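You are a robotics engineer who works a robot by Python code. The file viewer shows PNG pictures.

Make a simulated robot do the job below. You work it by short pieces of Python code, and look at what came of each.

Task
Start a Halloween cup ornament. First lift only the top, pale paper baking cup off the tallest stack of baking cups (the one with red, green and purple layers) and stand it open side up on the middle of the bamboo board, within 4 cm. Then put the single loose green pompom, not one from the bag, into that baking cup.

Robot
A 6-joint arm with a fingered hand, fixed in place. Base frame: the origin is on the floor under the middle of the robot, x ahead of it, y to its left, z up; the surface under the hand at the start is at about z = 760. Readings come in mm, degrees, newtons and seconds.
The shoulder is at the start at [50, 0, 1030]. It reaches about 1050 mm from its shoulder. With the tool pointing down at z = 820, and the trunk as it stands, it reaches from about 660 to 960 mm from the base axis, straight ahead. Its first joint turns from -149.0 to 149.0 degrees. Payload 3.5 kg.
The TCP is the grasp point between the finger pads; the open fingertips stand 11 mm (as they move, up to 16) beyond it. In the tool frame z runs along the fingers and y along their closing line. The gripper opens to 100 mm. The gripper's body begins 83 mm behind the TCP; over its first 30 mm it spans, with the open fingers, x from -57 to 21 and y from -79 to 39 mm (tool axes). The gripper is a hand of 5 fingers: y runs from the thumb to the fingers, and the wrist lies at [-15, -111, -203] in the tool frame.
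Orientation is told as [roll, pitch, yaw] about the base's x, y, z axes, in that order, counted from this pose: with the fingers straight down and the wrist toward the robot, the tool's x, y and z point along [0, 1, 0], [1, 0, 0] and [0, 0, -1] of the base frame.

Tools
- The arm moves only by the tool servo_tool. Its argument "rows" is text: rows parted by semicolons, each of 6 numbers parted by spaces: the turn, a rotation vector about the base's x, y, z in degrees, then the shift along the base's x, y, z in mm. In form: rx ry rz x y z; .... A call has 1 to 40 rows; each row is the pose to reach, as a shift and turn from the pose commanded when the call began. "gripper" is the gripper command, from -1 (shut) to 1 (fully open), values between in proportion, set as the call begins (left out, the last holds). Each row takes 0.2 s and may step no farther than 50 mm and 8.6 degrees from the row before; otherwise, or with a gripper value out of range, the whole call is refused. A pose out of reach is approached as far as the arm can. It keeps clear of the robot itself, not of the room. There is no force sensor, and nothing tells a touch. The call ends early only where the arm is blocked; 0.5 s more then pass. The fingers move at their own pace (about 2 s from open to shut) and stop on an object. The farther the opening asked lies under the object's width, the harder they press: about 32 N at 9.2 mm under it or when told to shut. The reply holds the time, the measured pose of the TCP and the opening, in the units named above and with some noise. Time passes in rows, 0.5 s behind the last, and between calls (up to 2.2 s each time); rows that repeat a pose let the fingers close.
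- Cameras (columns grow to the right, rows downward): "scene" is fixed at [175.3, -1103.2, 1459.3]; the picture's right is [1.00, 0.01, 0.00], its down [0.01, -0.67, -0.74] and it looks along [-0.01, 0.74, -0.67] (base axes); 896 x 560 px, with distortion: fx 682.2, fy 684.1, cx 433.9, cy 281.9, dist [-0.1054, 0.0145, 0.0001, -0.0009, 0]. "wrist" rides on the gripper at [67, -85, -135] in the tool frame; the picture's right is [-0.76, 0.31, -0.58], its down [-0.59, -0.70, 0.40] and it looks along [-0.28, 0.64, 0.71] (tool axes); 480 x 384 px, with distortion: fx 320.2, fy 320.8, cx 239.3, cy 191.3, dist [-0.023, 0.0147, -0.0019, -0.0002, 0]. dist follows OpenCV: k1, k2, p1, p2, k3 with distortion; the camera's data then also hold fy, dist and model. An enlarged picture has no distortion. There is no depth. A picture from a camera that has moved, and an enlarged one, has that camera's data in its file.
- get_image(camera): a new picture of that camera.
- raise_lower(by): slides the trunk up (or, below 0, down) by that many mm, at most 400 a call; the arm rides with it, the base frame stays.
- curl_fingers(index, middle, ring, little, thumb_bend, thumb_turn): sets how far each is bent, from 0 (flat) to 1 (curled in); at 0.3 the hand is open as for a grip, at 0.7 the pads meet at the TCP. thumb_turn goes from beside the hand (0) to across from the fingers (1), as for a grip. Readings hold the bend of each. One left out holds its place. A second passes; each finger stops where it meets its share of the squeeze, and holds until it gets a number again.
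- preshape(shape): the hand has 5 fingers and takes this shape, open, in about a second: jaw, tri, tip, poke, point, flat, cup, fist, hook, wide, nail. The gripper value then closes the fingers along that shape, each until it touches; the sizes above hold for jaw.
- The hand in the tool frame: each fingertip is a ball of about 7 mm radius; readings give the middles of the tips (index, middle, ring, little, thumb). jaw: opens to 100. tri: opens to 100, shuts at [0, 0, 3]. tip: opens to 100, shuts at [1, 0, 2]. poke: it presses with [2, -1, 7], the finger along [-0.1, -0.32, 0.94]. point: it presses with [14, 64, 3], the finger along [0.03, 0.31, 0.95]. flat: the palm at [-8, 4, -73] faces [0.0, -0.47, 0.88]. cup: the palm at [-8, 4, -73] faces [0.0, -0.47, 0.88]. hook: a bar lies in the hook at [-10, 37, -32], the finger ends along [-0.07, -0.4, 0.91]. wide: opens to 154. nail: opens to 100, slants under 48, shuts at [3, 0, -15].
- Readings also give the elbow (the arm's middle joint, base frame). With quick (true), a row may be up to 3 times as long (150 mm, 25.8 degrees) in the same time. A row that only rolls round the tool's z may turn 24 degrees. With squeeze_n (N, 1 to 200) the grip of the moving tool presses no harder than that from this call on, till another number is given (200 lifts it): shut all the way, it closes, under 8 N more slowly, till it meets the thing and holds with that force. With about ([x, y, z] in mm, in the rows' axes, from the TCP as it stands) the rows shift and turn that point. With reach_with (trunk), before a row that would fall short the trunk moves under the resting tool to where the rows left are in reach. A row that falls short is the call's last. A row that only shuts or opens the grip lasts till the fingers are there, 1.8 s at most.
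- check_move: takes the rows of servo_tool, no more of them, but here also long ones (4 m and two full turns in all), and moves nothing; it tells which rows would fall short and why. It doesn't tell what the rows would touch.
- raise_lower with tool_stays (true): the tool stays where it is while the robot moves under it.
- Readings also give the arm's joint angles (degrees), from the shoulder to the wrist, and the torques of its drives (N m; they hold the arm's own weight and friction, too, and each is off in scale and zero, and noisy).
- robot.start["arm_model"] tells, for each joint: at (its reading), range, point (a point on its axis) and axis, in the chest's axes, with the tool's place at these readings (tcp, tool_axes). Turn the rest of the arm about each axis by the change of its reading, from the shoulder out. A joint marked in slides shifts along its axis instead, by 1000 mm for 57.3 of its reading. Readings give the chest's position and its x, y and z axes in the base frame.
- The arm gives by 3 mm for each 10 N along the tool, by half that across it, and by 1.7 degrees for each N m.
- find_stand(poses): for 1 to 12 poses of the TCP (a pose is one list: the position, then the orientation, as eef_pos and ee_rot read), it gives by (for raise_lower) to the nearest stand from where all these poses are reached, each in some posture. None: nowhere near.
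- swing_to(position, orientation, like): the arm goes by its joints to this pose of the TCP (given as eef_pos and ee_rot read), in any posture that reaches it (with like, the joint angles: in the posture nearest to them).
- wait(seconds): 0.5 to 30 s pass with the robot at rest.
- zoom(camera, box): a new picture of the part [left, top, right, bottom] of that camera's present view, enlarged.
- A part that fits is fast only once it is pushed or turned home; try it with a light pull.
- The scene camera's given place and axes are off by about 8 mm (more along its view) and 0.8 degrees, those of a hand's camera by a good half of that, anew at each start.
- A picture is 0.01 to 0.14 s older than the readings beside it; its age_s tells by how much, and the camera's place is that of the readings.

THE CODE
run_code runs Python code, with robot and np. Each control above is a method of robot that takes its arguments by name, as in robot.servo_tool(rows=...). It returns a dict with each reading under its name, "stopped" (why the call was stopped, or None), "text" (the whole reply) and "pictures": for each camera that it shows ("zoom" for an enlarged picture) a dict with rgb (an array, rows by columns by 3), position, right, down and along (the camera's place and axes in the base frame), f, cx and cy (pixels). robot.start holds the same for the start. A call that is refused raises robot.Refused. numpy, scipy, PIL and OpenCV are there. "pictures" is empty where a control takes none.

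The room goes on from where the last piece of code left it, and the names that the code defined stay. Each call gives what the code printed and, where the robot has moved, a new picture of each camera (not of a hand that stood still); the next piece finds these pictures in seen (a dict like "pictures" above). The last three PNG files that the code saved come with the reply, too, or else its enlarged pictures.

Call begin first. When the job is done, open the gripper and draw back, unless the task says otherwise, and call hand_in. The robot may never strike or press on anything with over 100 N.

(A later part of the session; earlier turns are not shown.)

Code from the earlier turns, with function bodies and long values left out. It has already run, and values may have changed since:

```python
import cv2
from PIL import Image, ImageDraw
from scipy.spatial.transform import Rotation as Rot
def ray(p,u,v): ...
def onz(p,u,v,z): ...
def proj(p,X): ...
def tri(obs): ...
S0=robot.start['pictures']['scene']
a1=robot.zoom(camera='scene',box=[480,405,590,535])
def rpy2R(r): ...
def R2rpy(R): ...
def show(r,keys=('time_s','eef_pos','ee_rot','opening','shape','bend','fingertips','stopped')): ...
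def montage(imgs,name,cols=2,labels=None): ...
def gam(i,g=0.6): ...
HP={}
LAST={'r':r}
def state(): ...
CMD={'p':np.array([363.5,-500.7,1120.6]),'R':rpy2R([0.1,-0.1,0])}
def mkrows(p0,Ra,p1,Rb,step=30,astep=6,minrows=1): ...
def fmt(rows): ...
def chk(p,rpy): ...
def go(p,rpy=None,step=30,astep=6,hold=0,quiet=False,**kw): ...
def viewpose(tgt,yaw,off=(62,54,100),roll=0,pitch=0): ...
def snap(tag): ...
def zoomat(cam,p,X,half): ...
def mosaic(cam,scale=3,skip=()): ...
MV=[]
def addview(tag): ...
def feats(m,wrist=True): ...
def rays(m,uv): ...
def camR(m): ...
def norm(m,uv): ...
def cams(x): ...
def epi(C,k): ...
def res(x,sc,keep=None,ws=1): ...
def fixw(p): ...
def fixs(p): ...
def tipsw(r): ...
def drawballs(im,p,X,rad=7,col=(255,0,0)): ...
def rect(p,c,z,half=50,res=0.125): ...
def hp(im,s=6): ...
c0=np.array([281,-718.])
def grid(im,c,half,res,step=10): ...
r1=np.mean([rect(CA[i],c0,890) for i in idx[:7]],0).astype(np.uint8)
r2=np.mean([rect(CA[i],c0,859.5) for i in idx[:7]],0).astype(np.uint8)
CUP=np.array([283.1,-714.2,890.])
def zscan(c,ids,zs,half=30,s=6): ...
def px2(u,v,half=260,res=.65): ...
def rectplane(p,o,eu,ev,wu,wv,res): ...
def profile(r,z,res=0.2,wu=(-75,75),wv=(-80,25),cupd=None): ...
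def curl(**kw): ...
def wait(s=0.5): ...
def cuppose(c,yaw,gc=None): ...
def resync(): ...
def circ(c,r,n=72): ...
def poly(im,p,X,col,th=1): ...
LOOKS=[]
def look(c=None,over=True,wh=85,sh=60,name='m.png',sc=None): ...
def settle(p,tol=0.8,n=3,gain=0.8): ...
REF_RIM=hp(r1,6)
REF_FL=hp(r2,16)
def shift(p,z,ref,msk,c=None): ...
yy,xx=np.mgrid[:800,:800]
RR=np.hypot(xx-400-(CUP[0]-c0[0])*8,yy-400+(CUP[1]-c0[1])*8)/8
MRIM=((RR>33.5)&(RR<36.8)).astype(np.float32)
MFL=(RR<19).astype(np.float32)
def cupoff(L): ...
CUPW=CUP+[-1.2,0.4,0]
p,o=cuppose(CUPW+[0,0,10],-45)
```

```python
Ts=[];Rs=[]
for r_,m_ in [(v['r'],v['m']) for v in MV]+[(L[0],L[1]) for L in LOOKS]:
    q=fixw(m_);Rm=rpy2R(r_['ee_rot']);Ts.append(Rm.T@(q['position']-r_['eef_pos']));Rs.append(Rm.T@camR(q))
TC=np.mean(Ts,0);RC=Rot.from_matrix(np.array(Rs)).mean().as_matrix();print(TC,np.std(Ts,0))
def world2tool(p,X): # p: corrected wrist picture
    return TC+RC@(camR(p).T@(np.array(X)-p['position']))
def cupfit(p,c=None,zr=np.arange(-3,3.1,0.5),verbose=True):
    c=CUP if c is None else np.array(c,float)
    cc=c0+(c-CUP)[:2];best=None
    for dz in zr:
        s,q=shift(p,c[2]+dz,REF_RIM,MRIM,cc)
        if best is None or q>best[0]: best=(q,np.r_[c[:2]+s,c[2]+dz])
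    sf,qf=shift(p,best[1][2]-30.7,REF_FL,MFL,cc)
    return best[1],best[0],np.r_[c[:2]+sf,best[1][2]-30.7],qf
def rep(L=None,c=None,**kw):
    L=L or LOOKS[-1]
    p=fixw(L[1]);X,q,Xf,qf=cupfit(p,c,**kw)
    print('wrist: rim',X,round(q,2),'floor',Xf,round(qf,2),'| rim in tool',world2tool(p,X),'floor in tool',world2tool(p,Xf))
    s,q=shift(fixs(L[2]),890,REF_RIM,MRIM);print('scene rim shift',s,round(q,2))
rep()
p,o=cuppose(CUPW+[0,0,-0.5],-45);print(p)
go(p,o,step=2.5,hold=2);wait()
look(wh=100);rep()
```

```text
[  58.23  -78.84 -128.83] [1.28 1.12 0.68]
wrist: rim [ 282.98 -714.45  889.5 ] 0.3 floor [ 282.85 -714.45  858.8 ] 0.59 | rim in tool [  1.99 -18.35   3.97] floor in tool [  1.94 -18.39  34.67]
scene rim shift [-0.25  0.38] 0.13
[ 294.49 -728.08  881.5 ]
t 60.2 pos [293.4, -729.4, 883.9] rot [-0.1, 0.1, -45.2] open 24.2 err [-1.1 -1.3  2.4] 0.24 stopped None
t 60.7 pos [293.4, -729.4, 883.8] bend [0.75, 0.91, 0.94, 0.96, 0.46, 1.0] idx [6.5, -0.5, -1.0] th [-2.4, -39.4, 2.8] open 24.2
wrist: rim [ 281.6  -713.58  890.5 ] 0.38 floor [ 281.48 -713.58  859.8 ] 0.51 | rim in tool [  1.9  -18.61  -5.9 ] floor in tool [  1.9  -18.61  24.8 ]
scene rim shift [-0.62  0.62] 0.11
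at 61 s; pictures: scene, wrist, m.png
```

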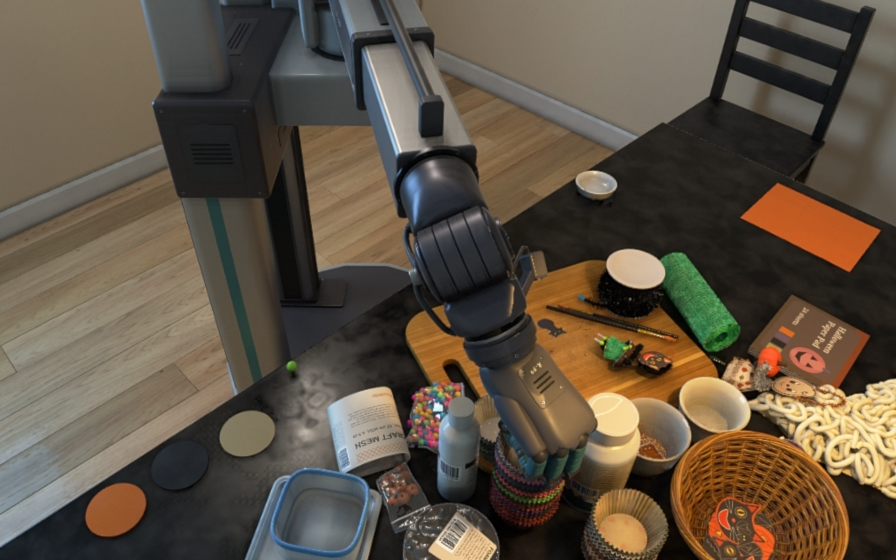

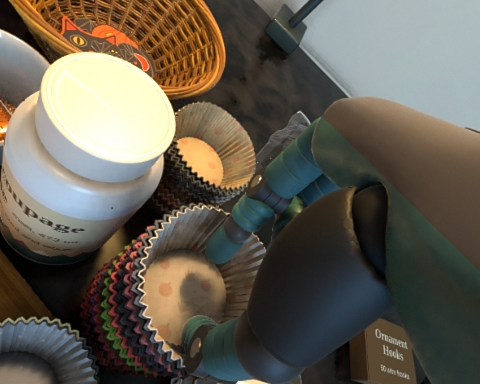

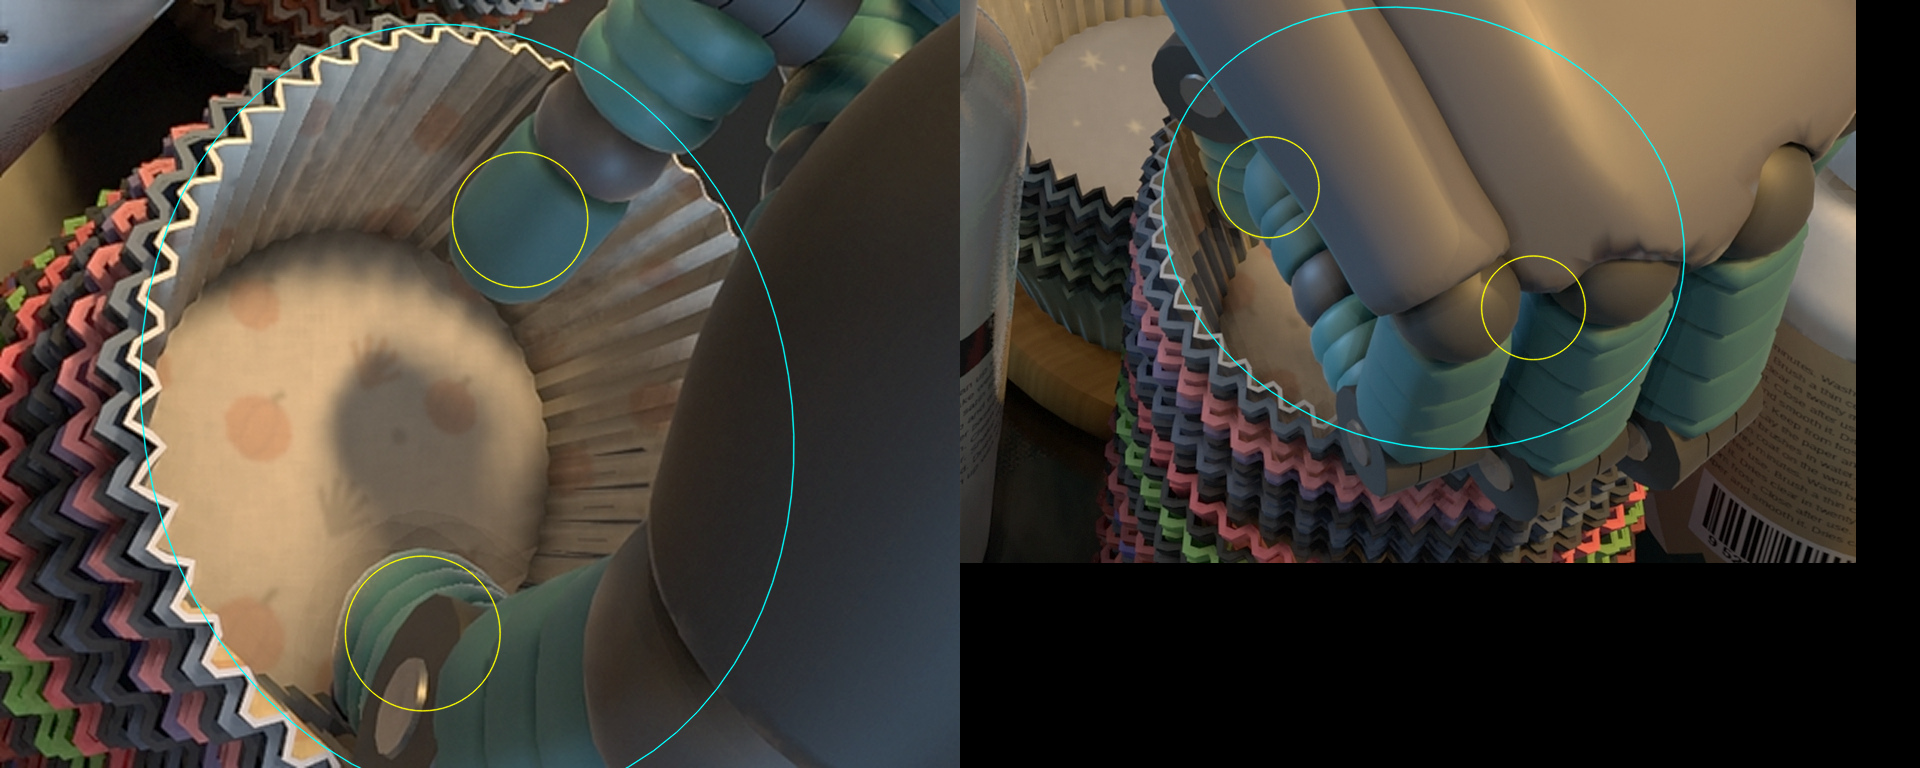

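```python
curl(index=0.725);wait()
look(wh=100,name='m1.png');rep()
curl(index=0.705);wait()
look(wh=100,name='m2.png');rep()
```

```text
t 61.6 bend [0.71, 0.91, 0.94, 0.96, 0.46, 1.0] idx [6.1, 3.6, 0.5] th [-2.4, -39.4, 2.8] open 28.9 None
t 62.1 pos [293.4, -729.4, 883.9] bend [0.71, 0.91, 0.94, 0.96, 0.46, 1.0] idx [6.1, 3.6, 0.5] th [-2.4, -39.4, 2.8] open 28.9
wrist: rim [ 281.6  -713.45  890.5 ] 0.39 floor [ 281.6  -713.58  859.8 ] 0.46 | rim in tool [  1.92 -18.62  -5.9 ] floor in tool [  1.92 -18.45  24.8 ]
scene rim shift [-0.62  0.62] 0.11
t 63.2 bend [0.7, 0.91, 0.94, 0.96, 0.43, 1.0] idx [6.2, 6.8, 2.0] th [-2.6, -35.8, 1.7] open 29.0 None
t 63.7 pos [293.1, -728.5, 883.4] bend [0.7, 0.91, 0.94, 0.96, 0.43, 1.0] idx [6.2, 6.8, 2.0] th [-2.6, -35.8, 1.7] open 29.2
wrist: rim [ 283.35 -715.33  890.5 ] 0.37 floor [ 283.48 -715.33  859.8 ] 0.47 | rim in tool [  1.88 -16.89  -5.44] floor in tool [  2.02 -16.69  25.26]
scene rim shift [ 0.62 -0.88] 0.1
at 64 s; pictures: scene, wrist, m1.png, m2.png
```

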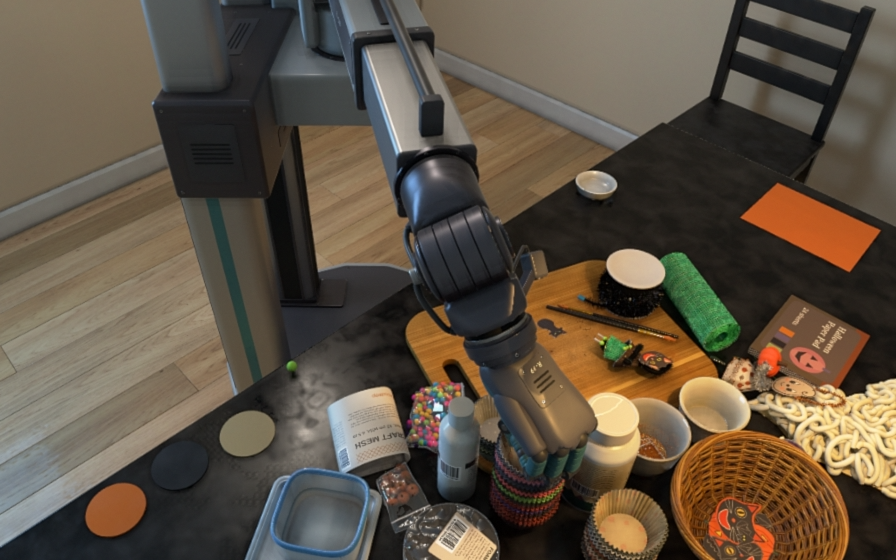

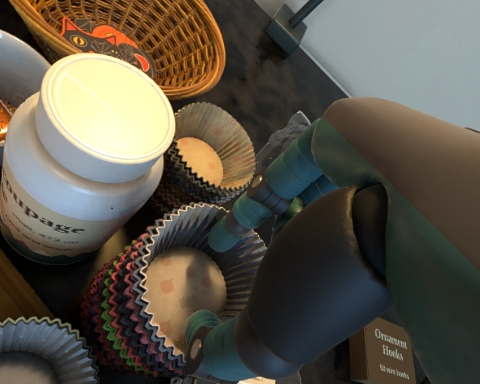

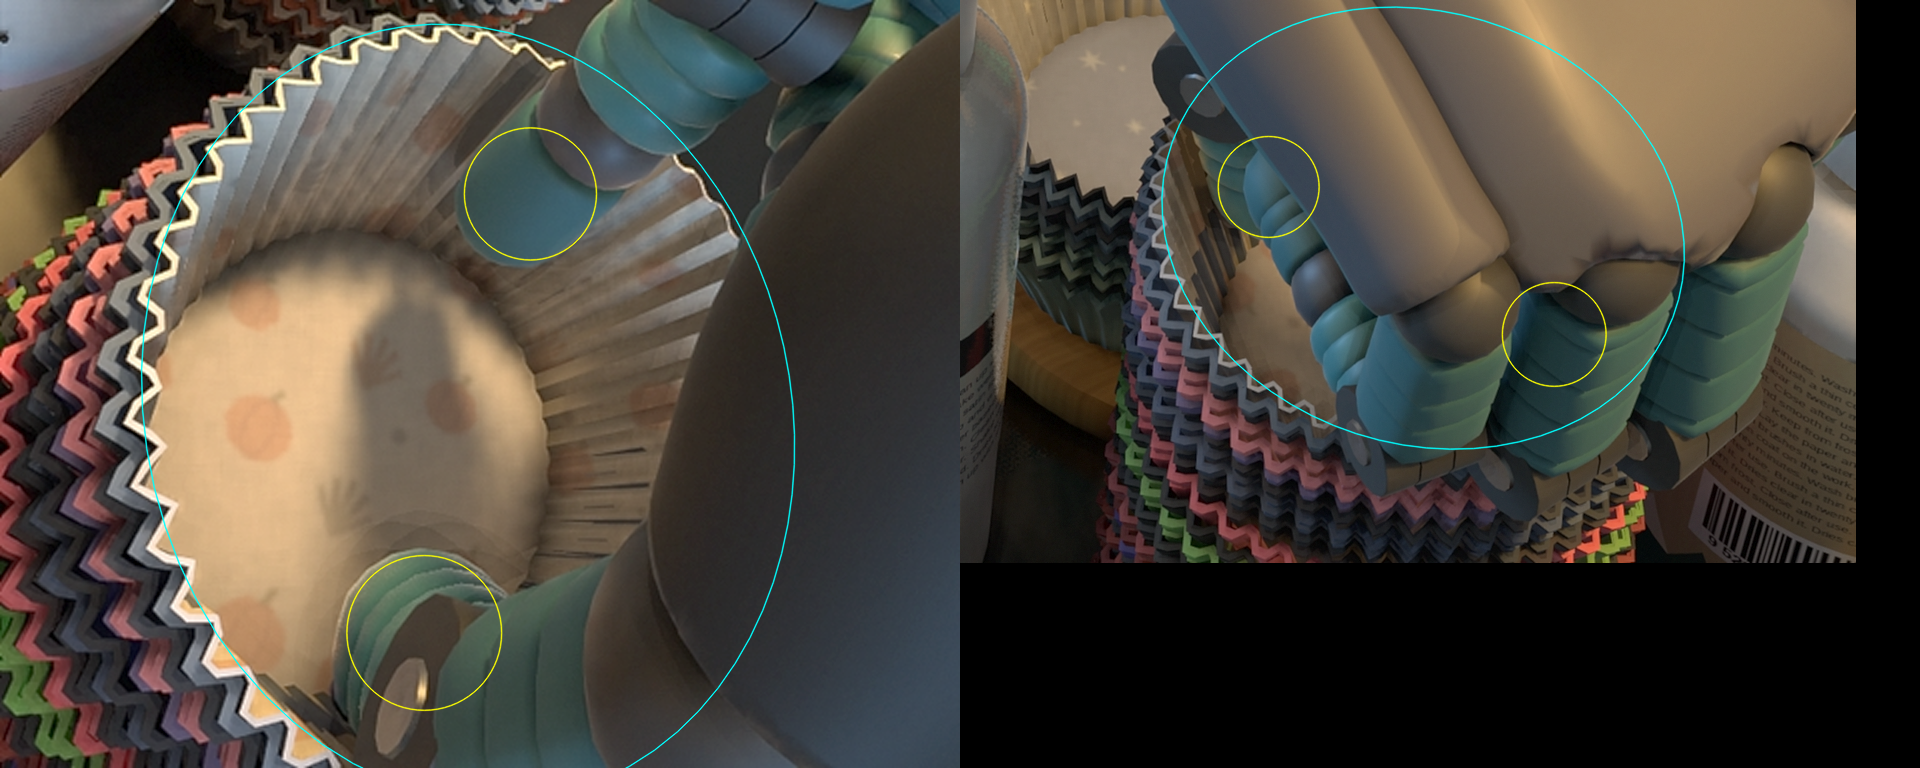

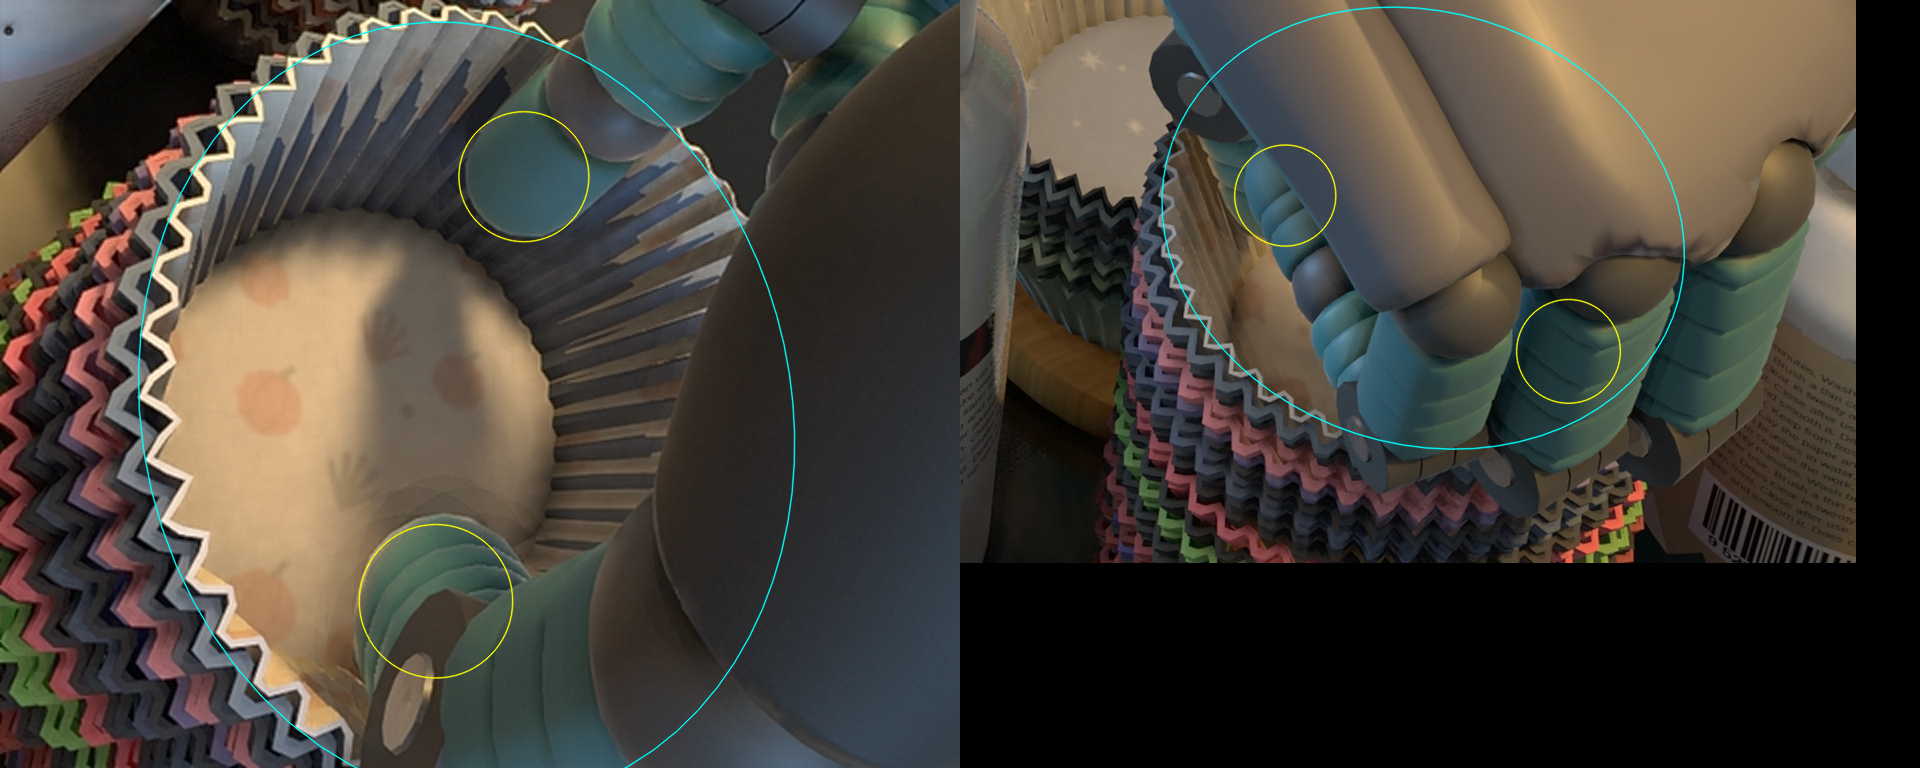

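```python
go(CMD['p']+[-0.3,0.3,9],step=1.5,hold=1);wait()
look(c=CUP+[0,0,4],wh=100,over=False);rep(c=CUP+[0,0,4],zr=np.arange(-6,6.1,.5))
```

```text
t 65.5 pos [294.6, -728.0, 890.6] rot [-0.1, 0.1, -45.2] open 32.0 err [ 0.4 -0.2  0.1] 0.24 stopped None
t 66.0 pos [294.6, -728.0, 890.6] bend [0.7, 0.91, 0.94, 0.96, 0.45, 1.0] idx [6.0, 8.0, 2.3] th [-4.1, -38.8, 2.8] open 32.2
wrist: rim [ 283.35 -715.58  890.5 ] 0.41 floor [ 283.35 -715.7   859.8 ] 0.58 | rim in tool [  1.72 -15.42   2.1 ] floor in tool [  1.68 -15.28  32.8 ]
scene rim shift [ 1.25 -1.38] 0.12
at 66 s; pictures: scene, wrist, m.png
```

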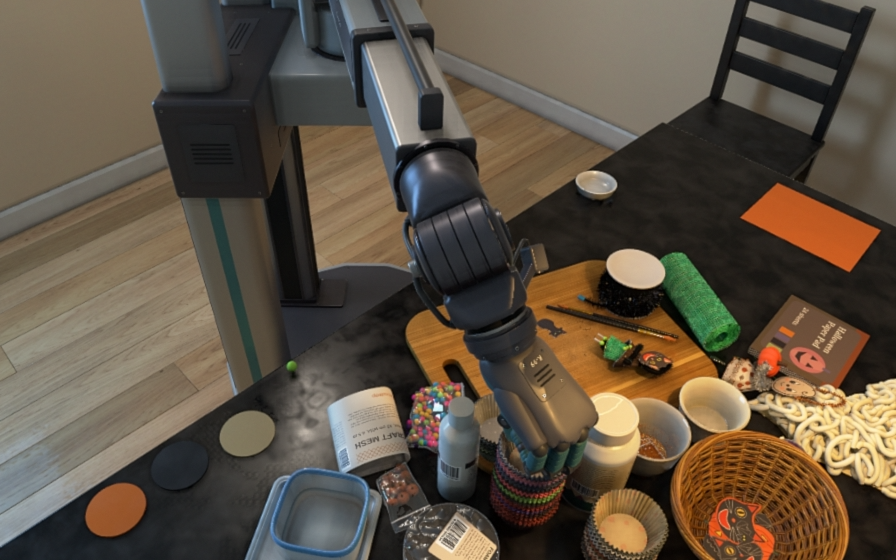

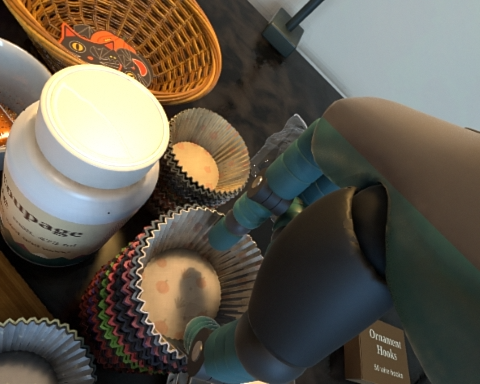

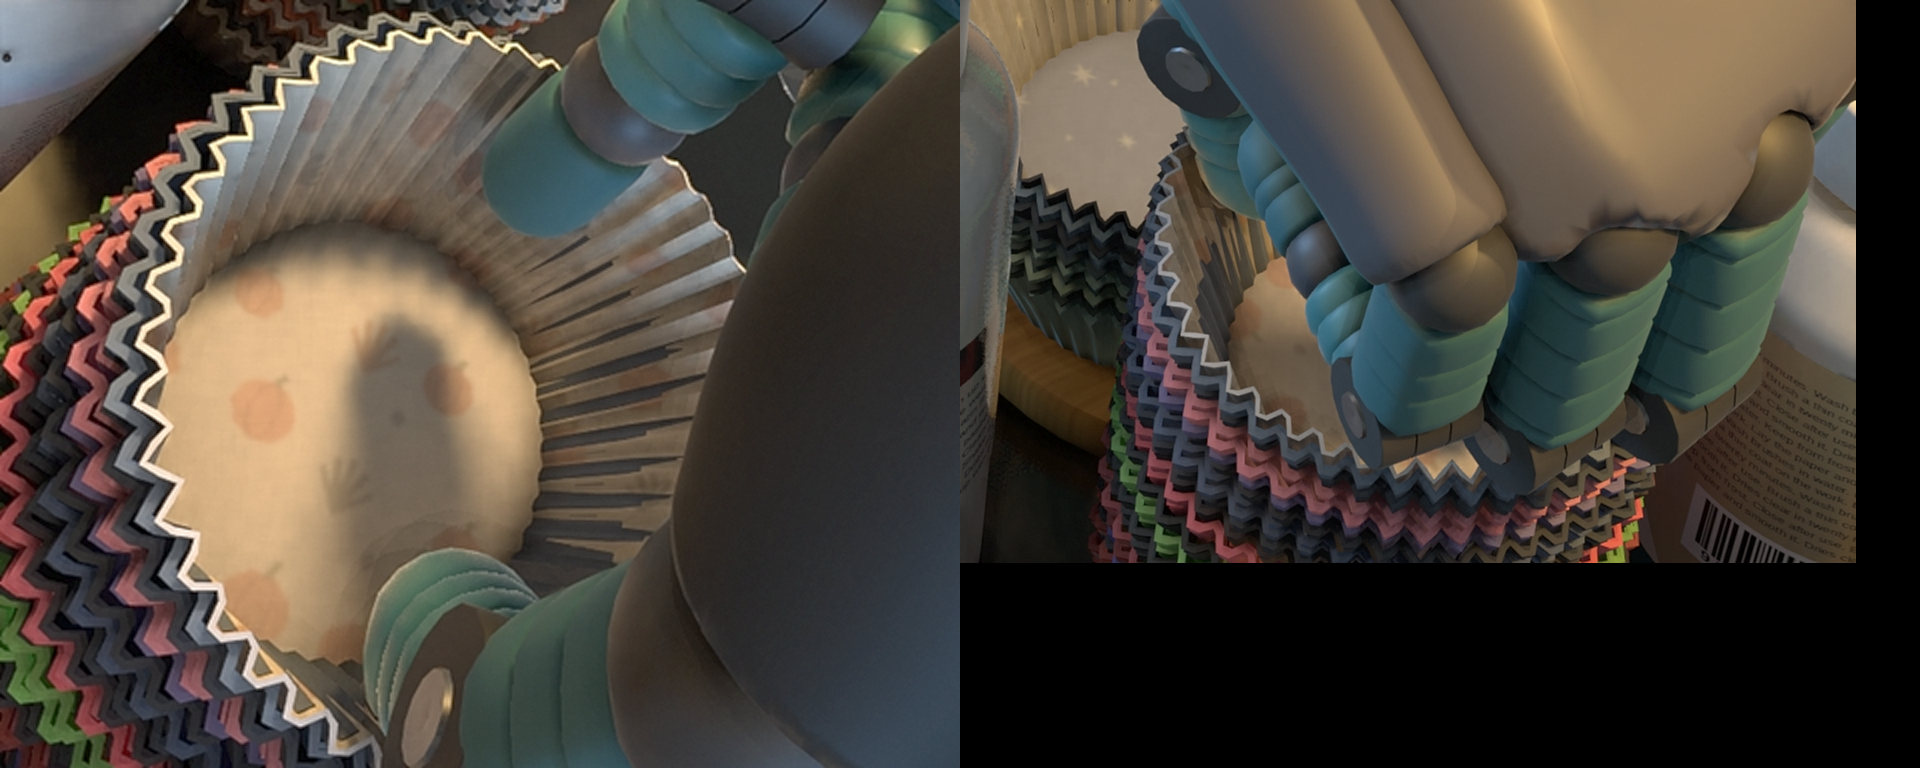

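```python
curl(index=0.74,thumb_bend=0.48)
go(CMD['p']+[0,0,25],step=5)
go(CMD['p']+[0,0,90],step=20)
print(chk([330,-560,1080],[-35,0,-15]))
go([330,-560,1080],[-35,0,-15],hold=1)
curl(middle=0,ring=0,little=0);wait(1)
print(LAST['r']['fingertips'])
z=robot.zoom(camera='scene',box=[480,405,590,535])['pictures']['zoom']
montage([a1['pictures']['zoom']['rgb'],z['rgb']],'m.png',2)
print(shift(fixs(z),890,REF_RIM,MRIM),shift(fixs(a1['pictures']['zoom']),890,REF_RIM,MRIM))
```

```text
t 66.9 bend [0.74, 0.91, 0.94, 0.96, 0.48, 1.0] idx [6.3, -0.4, -0.3] th [-3.1, -35.4, 3.1] open 21.2 None
t 68.2 pos [294.1, -728.5, 917.0] rot [-0.1, 0.1, -45.2] open 21.2 err [-0.1 -0.7  1.5] 0.24 stopped None
t 69.7 pos [294.2, -728.5, 1007.3] rot [-0.2, 0.2, -45.2] open 21.2 err [ 0.  -0.7  1.8] 0.35 stopped None
every row is in reach
fingertips at the last pose, as now bent (base frame): [[331.0, -556.0, 1078.0], [321.0, -547.0, 1113.0], [314.0, -553.0, 1129.0], [315.0, -556.0, 1141.0], [295.0, -556.0, 1081.0]]
t 72.0 pos [331.9, -561.0, 1080.2] rot [-35.1, 0.0, -15.2] open 21.2 err [ 1.9 -1.   0.2] 0.22 stopped None
t 73.3 bend [0.74, 0.52, 0.6, 0.73, 0.48, 1.0] idx [6.3, -0.4, -0.3] th [-3.1, -35.4, 3.1] open 21.2 None
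t 74.3 pos [331.4, -560.5, 1079.9] bend [0.74, 0.12, 0.16, 0.25, 0.43, 1.0] idx [6.3, -0.4, -0.3] th [-3.1, -35.4, 3.1] open 21.4
[[6.3, -0.4, -0.3], [-9.8, 86.7, -11.5], [-31.4, 76.9, -15.1], [-49.2, 57.8, -27.3], [-3.1, -35.4, 3.1]]
(array([ 1.25, -1.38]), 0.3897569477558136) (array([-0.12,  0.25]), 0.4541553556919098)
at 74 s; pictures: scene, wrist, m.png
```

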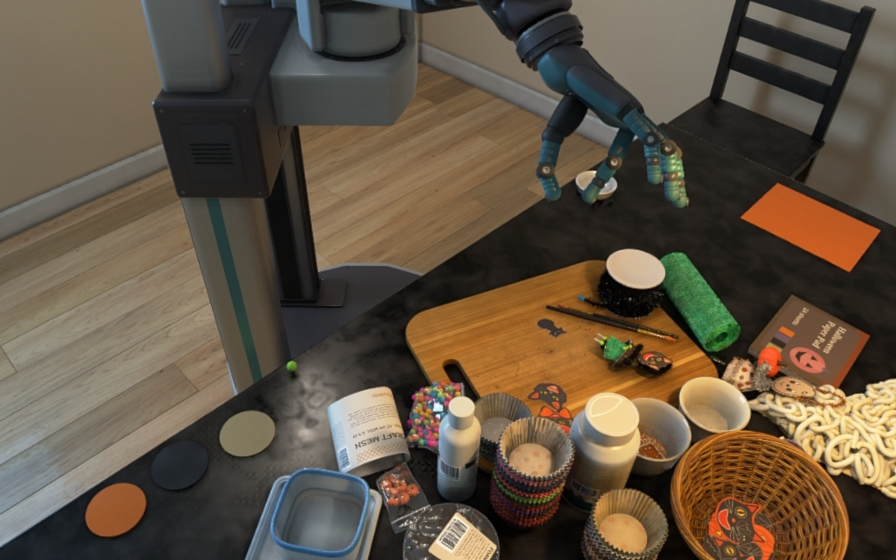

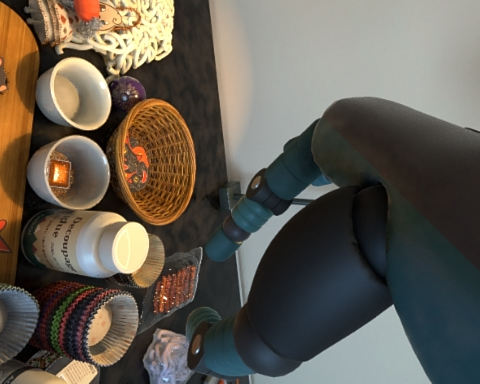

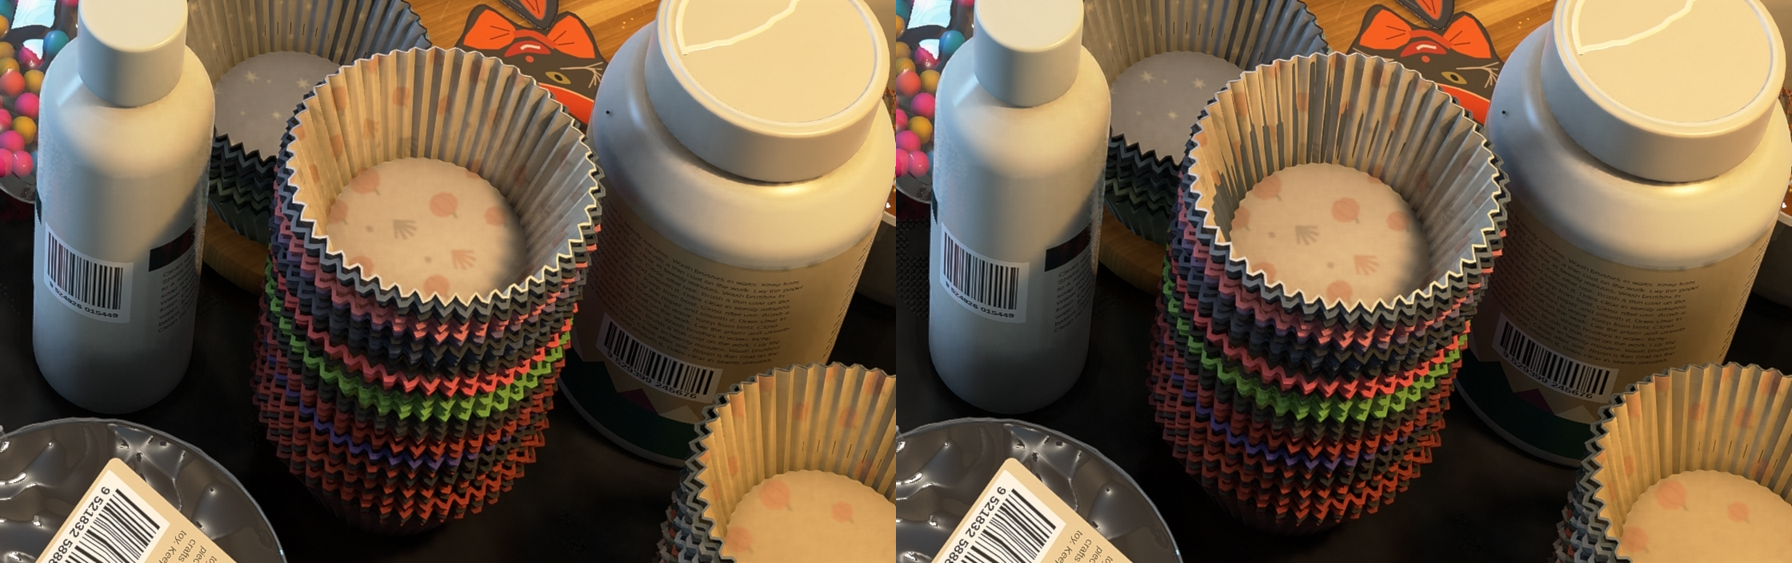

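```python
CUP=np.array([284.5,-715.8,890.])
c0=np.array([281,-718.])+(CUP[:2]-[283.1,-714.2])
ims=[]
def prof2(r,z,res=0.125,wu=(-75,45),wv=(-60,20)):
    pm=np.array(r['eef_pos']);R=rpy2R(r['ee_rot'])
    im=gam(rectplane(fixs(z),pm,R[:,1],R[:,2],wu,wv,res)).copy()
    P=lambda y,z_:(int((y-wu[0])/res),int((z_-wv[0])/res))
    for y in range(-70,71,10): cv2.line(im,P(y,wv[0]),P(y,wv[0]+2),(255,255,0));cv2.putText(im,str(y),P(y-2,wv[0]+4),0,.45,(255,255,0))
    for k in range(-70,21,10): cv2.line(im,P(wu[0],k),P(wu[0]+2,k),(255,255,0));cv2.putText(im,str(k),P(wu[0]+3,k+1),0,.45,(255,255,0))
    for t in np.array(r['fingertips'])[[0,4]]: cv2.circle(im,P(t[1],t[2]),int(7/res),(255,0,0),1)
    return im
pm,Rm=state();d=S0['position']-pm;print(Rm.T@d/np.linalg.norm(d))
for i_,t_ in ((0.8,0.5),(0.74,0.42),(0.68,0.36),(0.62,0.62)):
    curl(index=i_,thumb_bend=t_);r=wait()
    z=zoomat('scene',fixs(S0),pm+Rm@[0,-15,-20],75)
    HP[('s',i_,t_)]=(r,z);ims.append(prof2(r,z))
montage(ims,'m.png',2)
w=robot.get_image(camera='wrist')['pictures']['wrist']
zw=zoomat('wrist',fixw(w),CUP,40)
Image.fromarray(cv2.resize(gam(zw['rgb']),None,fx=2,fy=2,interpolation=cv2.INTER_CUBIC)).save('m2.png')
```

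```text
[-1.   -0.01  0.02]
t 75.3 bend [0.8, 0.0, 0.0, 0.0, 0.4, 1.0] idx [4.5, -9.1, -6.6] th [-2.9, -32.5, 3.3] open 12.1 None
t 75.8 pos [331.4, -560.5, 1079.9] bend [0.8, 0.0, 0.0, 0.0, 0.39, 1.0] idx [4.5, -9.1, -6.6] th [-3.3, -31.5, 3.5] open 11.6
t 77.1 bend [0.74, 0.0, 0.0, 0.0, 0.19, 1.0] idx [6.5, 0.7, -0.7] th [-4.3, -42.3, 2.2] open 29.7 None
t 77.6 pos [331.4, -560.5, 1079.9] bend [0.74, 0.0, 0.0, 0.0, 0.16, 1.0] idx [6.3, -0.1, -0.6] th [-3.3, -42.7, 1.5] open 28.9
t 78.6 bend [0.7, 0.0, 0.0, 0.0, 0.12, 1.0] idx [5.9, 9.4, 2.3] th [-4.1, -48.9, 3.6] open 45.2 None
t 79.1 pos [331.4, -560.5, 1079.9] bend [0.7, 0.0, 0.0, 0.0, 0.12, 1.0] idx [5.9, 9.4, 2.3] th [-4.1, -48.9, 3.6] open 45.2
t 80.3 bend [0.63, 0.0, 0.0, 0.0, 0.09, 1.0] idx [5.6, 17.0, 3.6] th [-5.8, -36.8, 7.0] open 39.4 None
t 80.8 pos [331.4, -560.5, 1079.9] bend [0.63, 0.0, 0.0, 0.0, 0.09, 1.0] idx [5.6, 17.0, 3.6] th [-5.2, -38.3, 6.6] open 40.7
at 81 s; pictures: scene, wrist, m.png, m2.png
```

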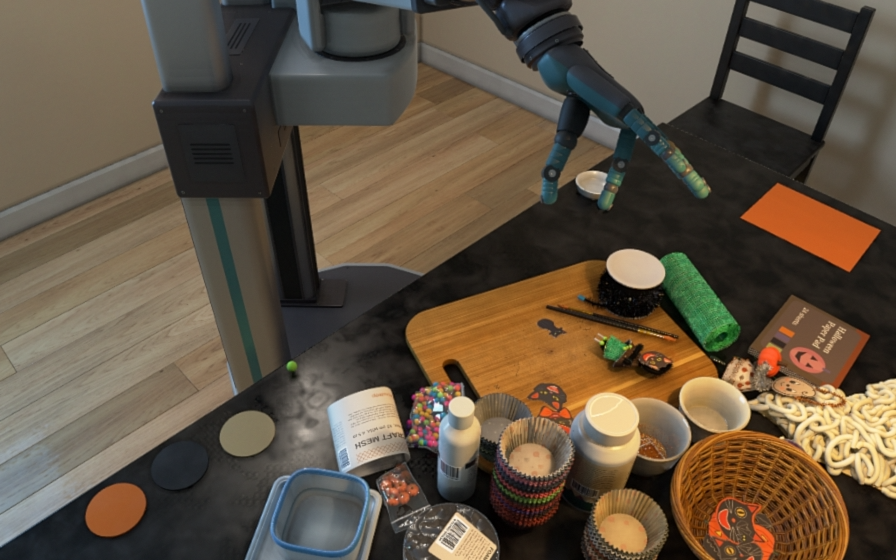

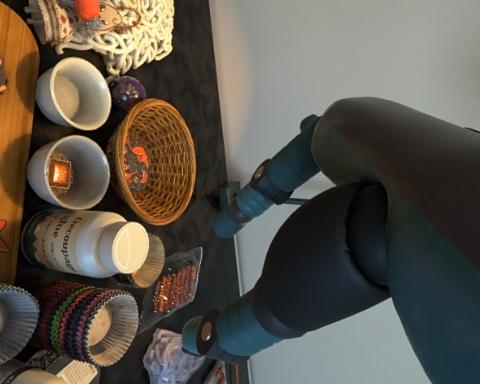

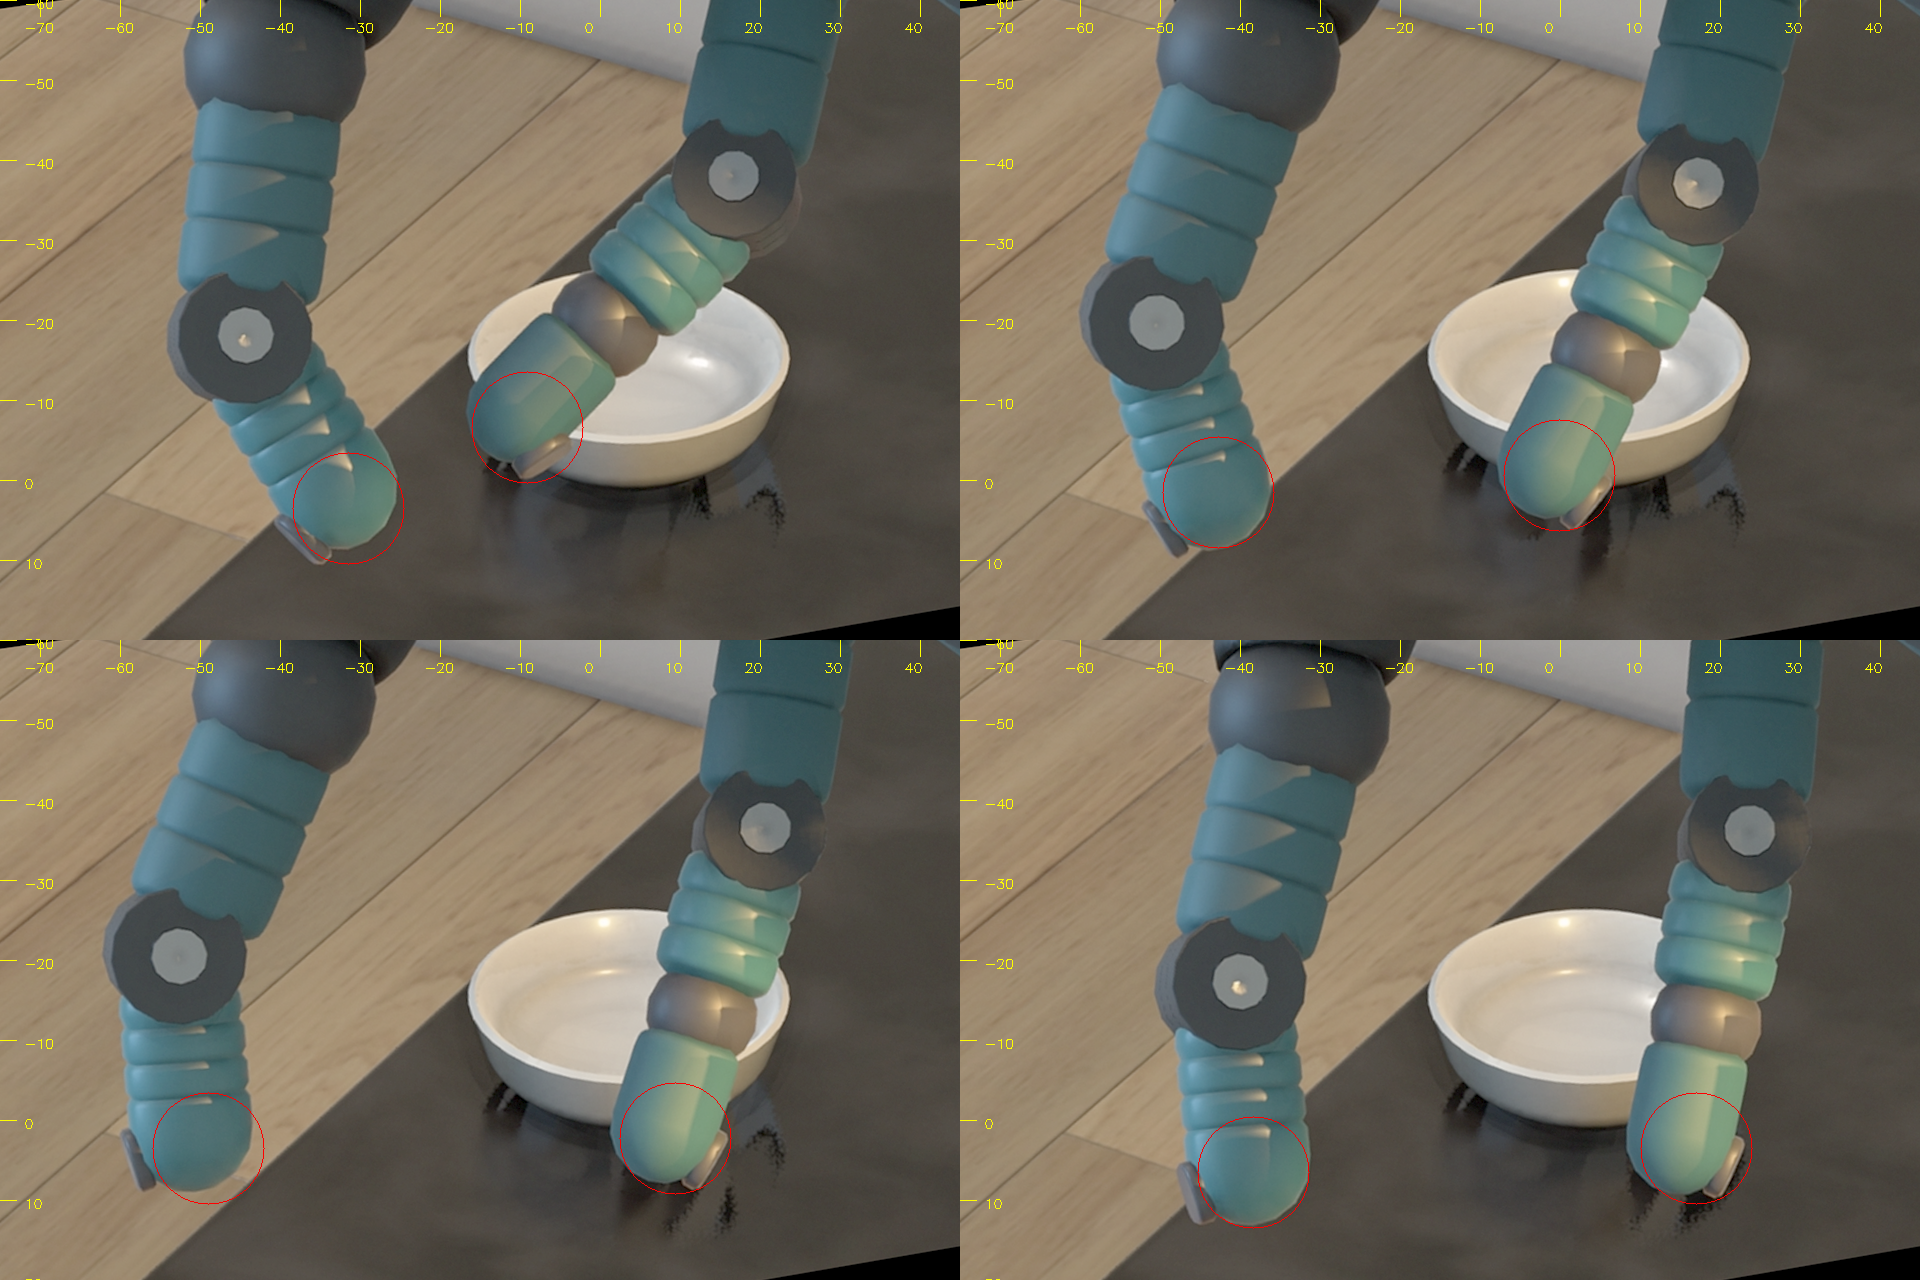

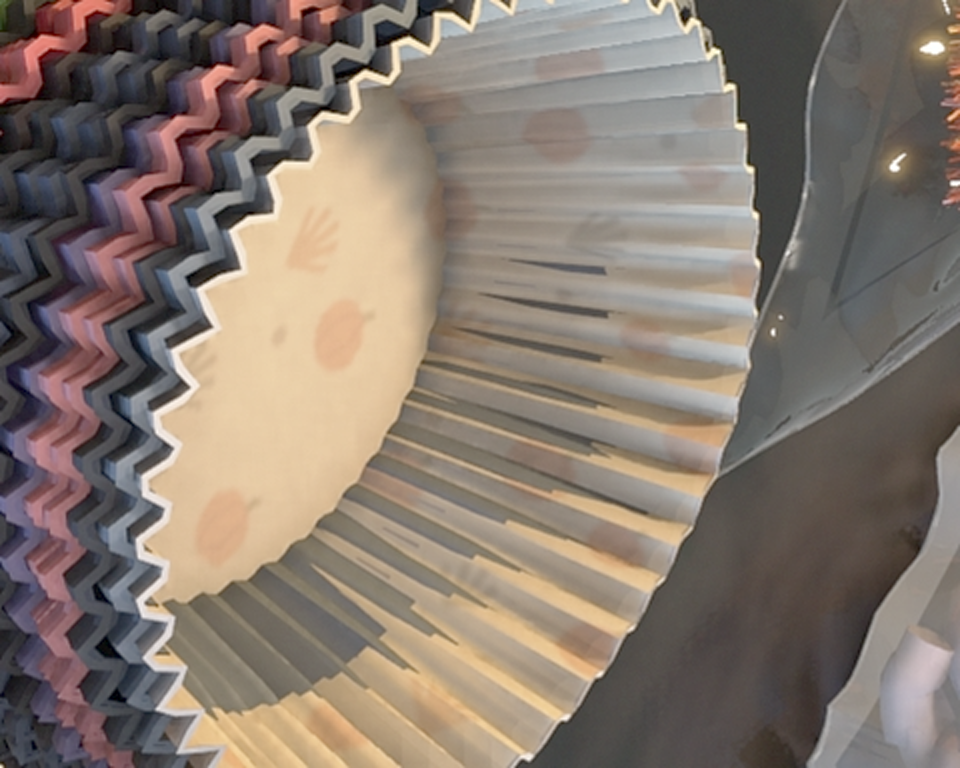

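```python
ims=[];lab=[]
def shot(tag):
    r=wait(1);pm,Rm=state()
    z=zoomat('scene',fixs(S0),pm+Rm@[0,-5,-25],90)
    HP[tag]=(r,z);ims.append(prof2(r,z,res=0.2,wu=(-75,70),wv=(-80,20)));lab.append(tag);print(r['fingertips'])
curl(index=0.74,thumb_bend=0.5);shot('a')
curl(thumb_bend=0.7);shot('b')
curl(middle=0.3,ring=0.3,little=0.3,thumb_bend=0.5);shot('c')
curl(middle=1,ring=1,little=1,thumb_bend=0.5);wait(1);shot('d')
montage(ims,'m.png',2,lab)
```

```text
t 81.8 bend [0.73, 0.0, 0.0, 0.0, 0.1, 1.0] idx [5.8, 1.1, 0.0] th [-6.3, -48.7, 4.1] open 36.4 None
t 82.8 pos [331.4, -560.5, 1079.9] bend [0.73, 0.0, 0.0, 0.0, 0.09, 1.0] idx [5.8, 1.1, 0.0] th [-6.8, -50.6, 4.0] open 36.8
[[5.8, 1.1, 0.0], [-10.9, 101.4, -22.3], [-33.0, 93.8, -25.9], [-52.8, 73.5, -38.2], [-6.8, -50.6, 4.0]]
t 84.1 bend [0.73, 0.0, 0.0, 0.0, 0.09, 1.0] idx [5.8, 1.1, 0.0] th [-3.9, -26.0, 7.8] open 13.9 None
t 85.1 pos [331.4, -560.5, 1079.9] bend [0.73, 0.0, 0.0, 0.0, 0.13, 1.0] idx [5.8, 1.1, 0.0] th [-4.6, -25.3, 8.3] open 13.8
[[5.8, 1.1, 0.0], [-10.9, 101.4, -22.3], [-33.0, 93.8, -25.9], [-52.8, 73.5, -38.2], [-4.6, -25.3, 8.3]]
t 86.3 bend [0.73, 0.28, 0.29, 0.3, 0.39, 1.0] idx [5.8, 1.1, 0.0] th [-4.7, -38.1, 4.4] open 25.3 None
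t 87.3 pos [331.4, -560.5, 1079.9] bend [0.73, 0.3, 0.29, 0.3, 0.45, 1.0] idx [5.8, 1.1, 0.0] th [-3.2, -31.7, 2.9] open 19.2
[[5.8, 1.1, 0.0], [-11.0, 57.1, 4.1], [-27.1, 58.0, 0.2], [-42.5, 53.8, -21.2], [-3.2, -31.7, 2.9]]
t 88.5 bend [0.73, 0.77, 0.71, 0.73, 0.53, 1.0] idx [5.8, 1.1, 0.0] th [-3.2, -31.7, 2.9] open 19.2 None
t 89.5 pos [331.4, -560.5, 1079.9] bend [0.73, 0.98, 0.87, 0.9, 0.54, 1.0] idx [5.8, 1.1, 0.0] th [-3.2, -31.7, 2.9] open 19.2
t 90.5 pos [331.4, -560.5, 1079.9] bend [0.73, 1.0, 0.96, 0.99, 0.54, 1.0] idx [5.8, 1.1, 0.0] th [-3.2, -31.7, 2.9] open 19.2
[[5.8, 1.1, 0.0], [-8.6, -19.2, -45.9], [-23.7, -24.2, -43.3], [-32.3, -19.1, -52.4], [-3.2, -31.7, 2.9]]
at 90 s; pictures: scene, wrist, m.png
```

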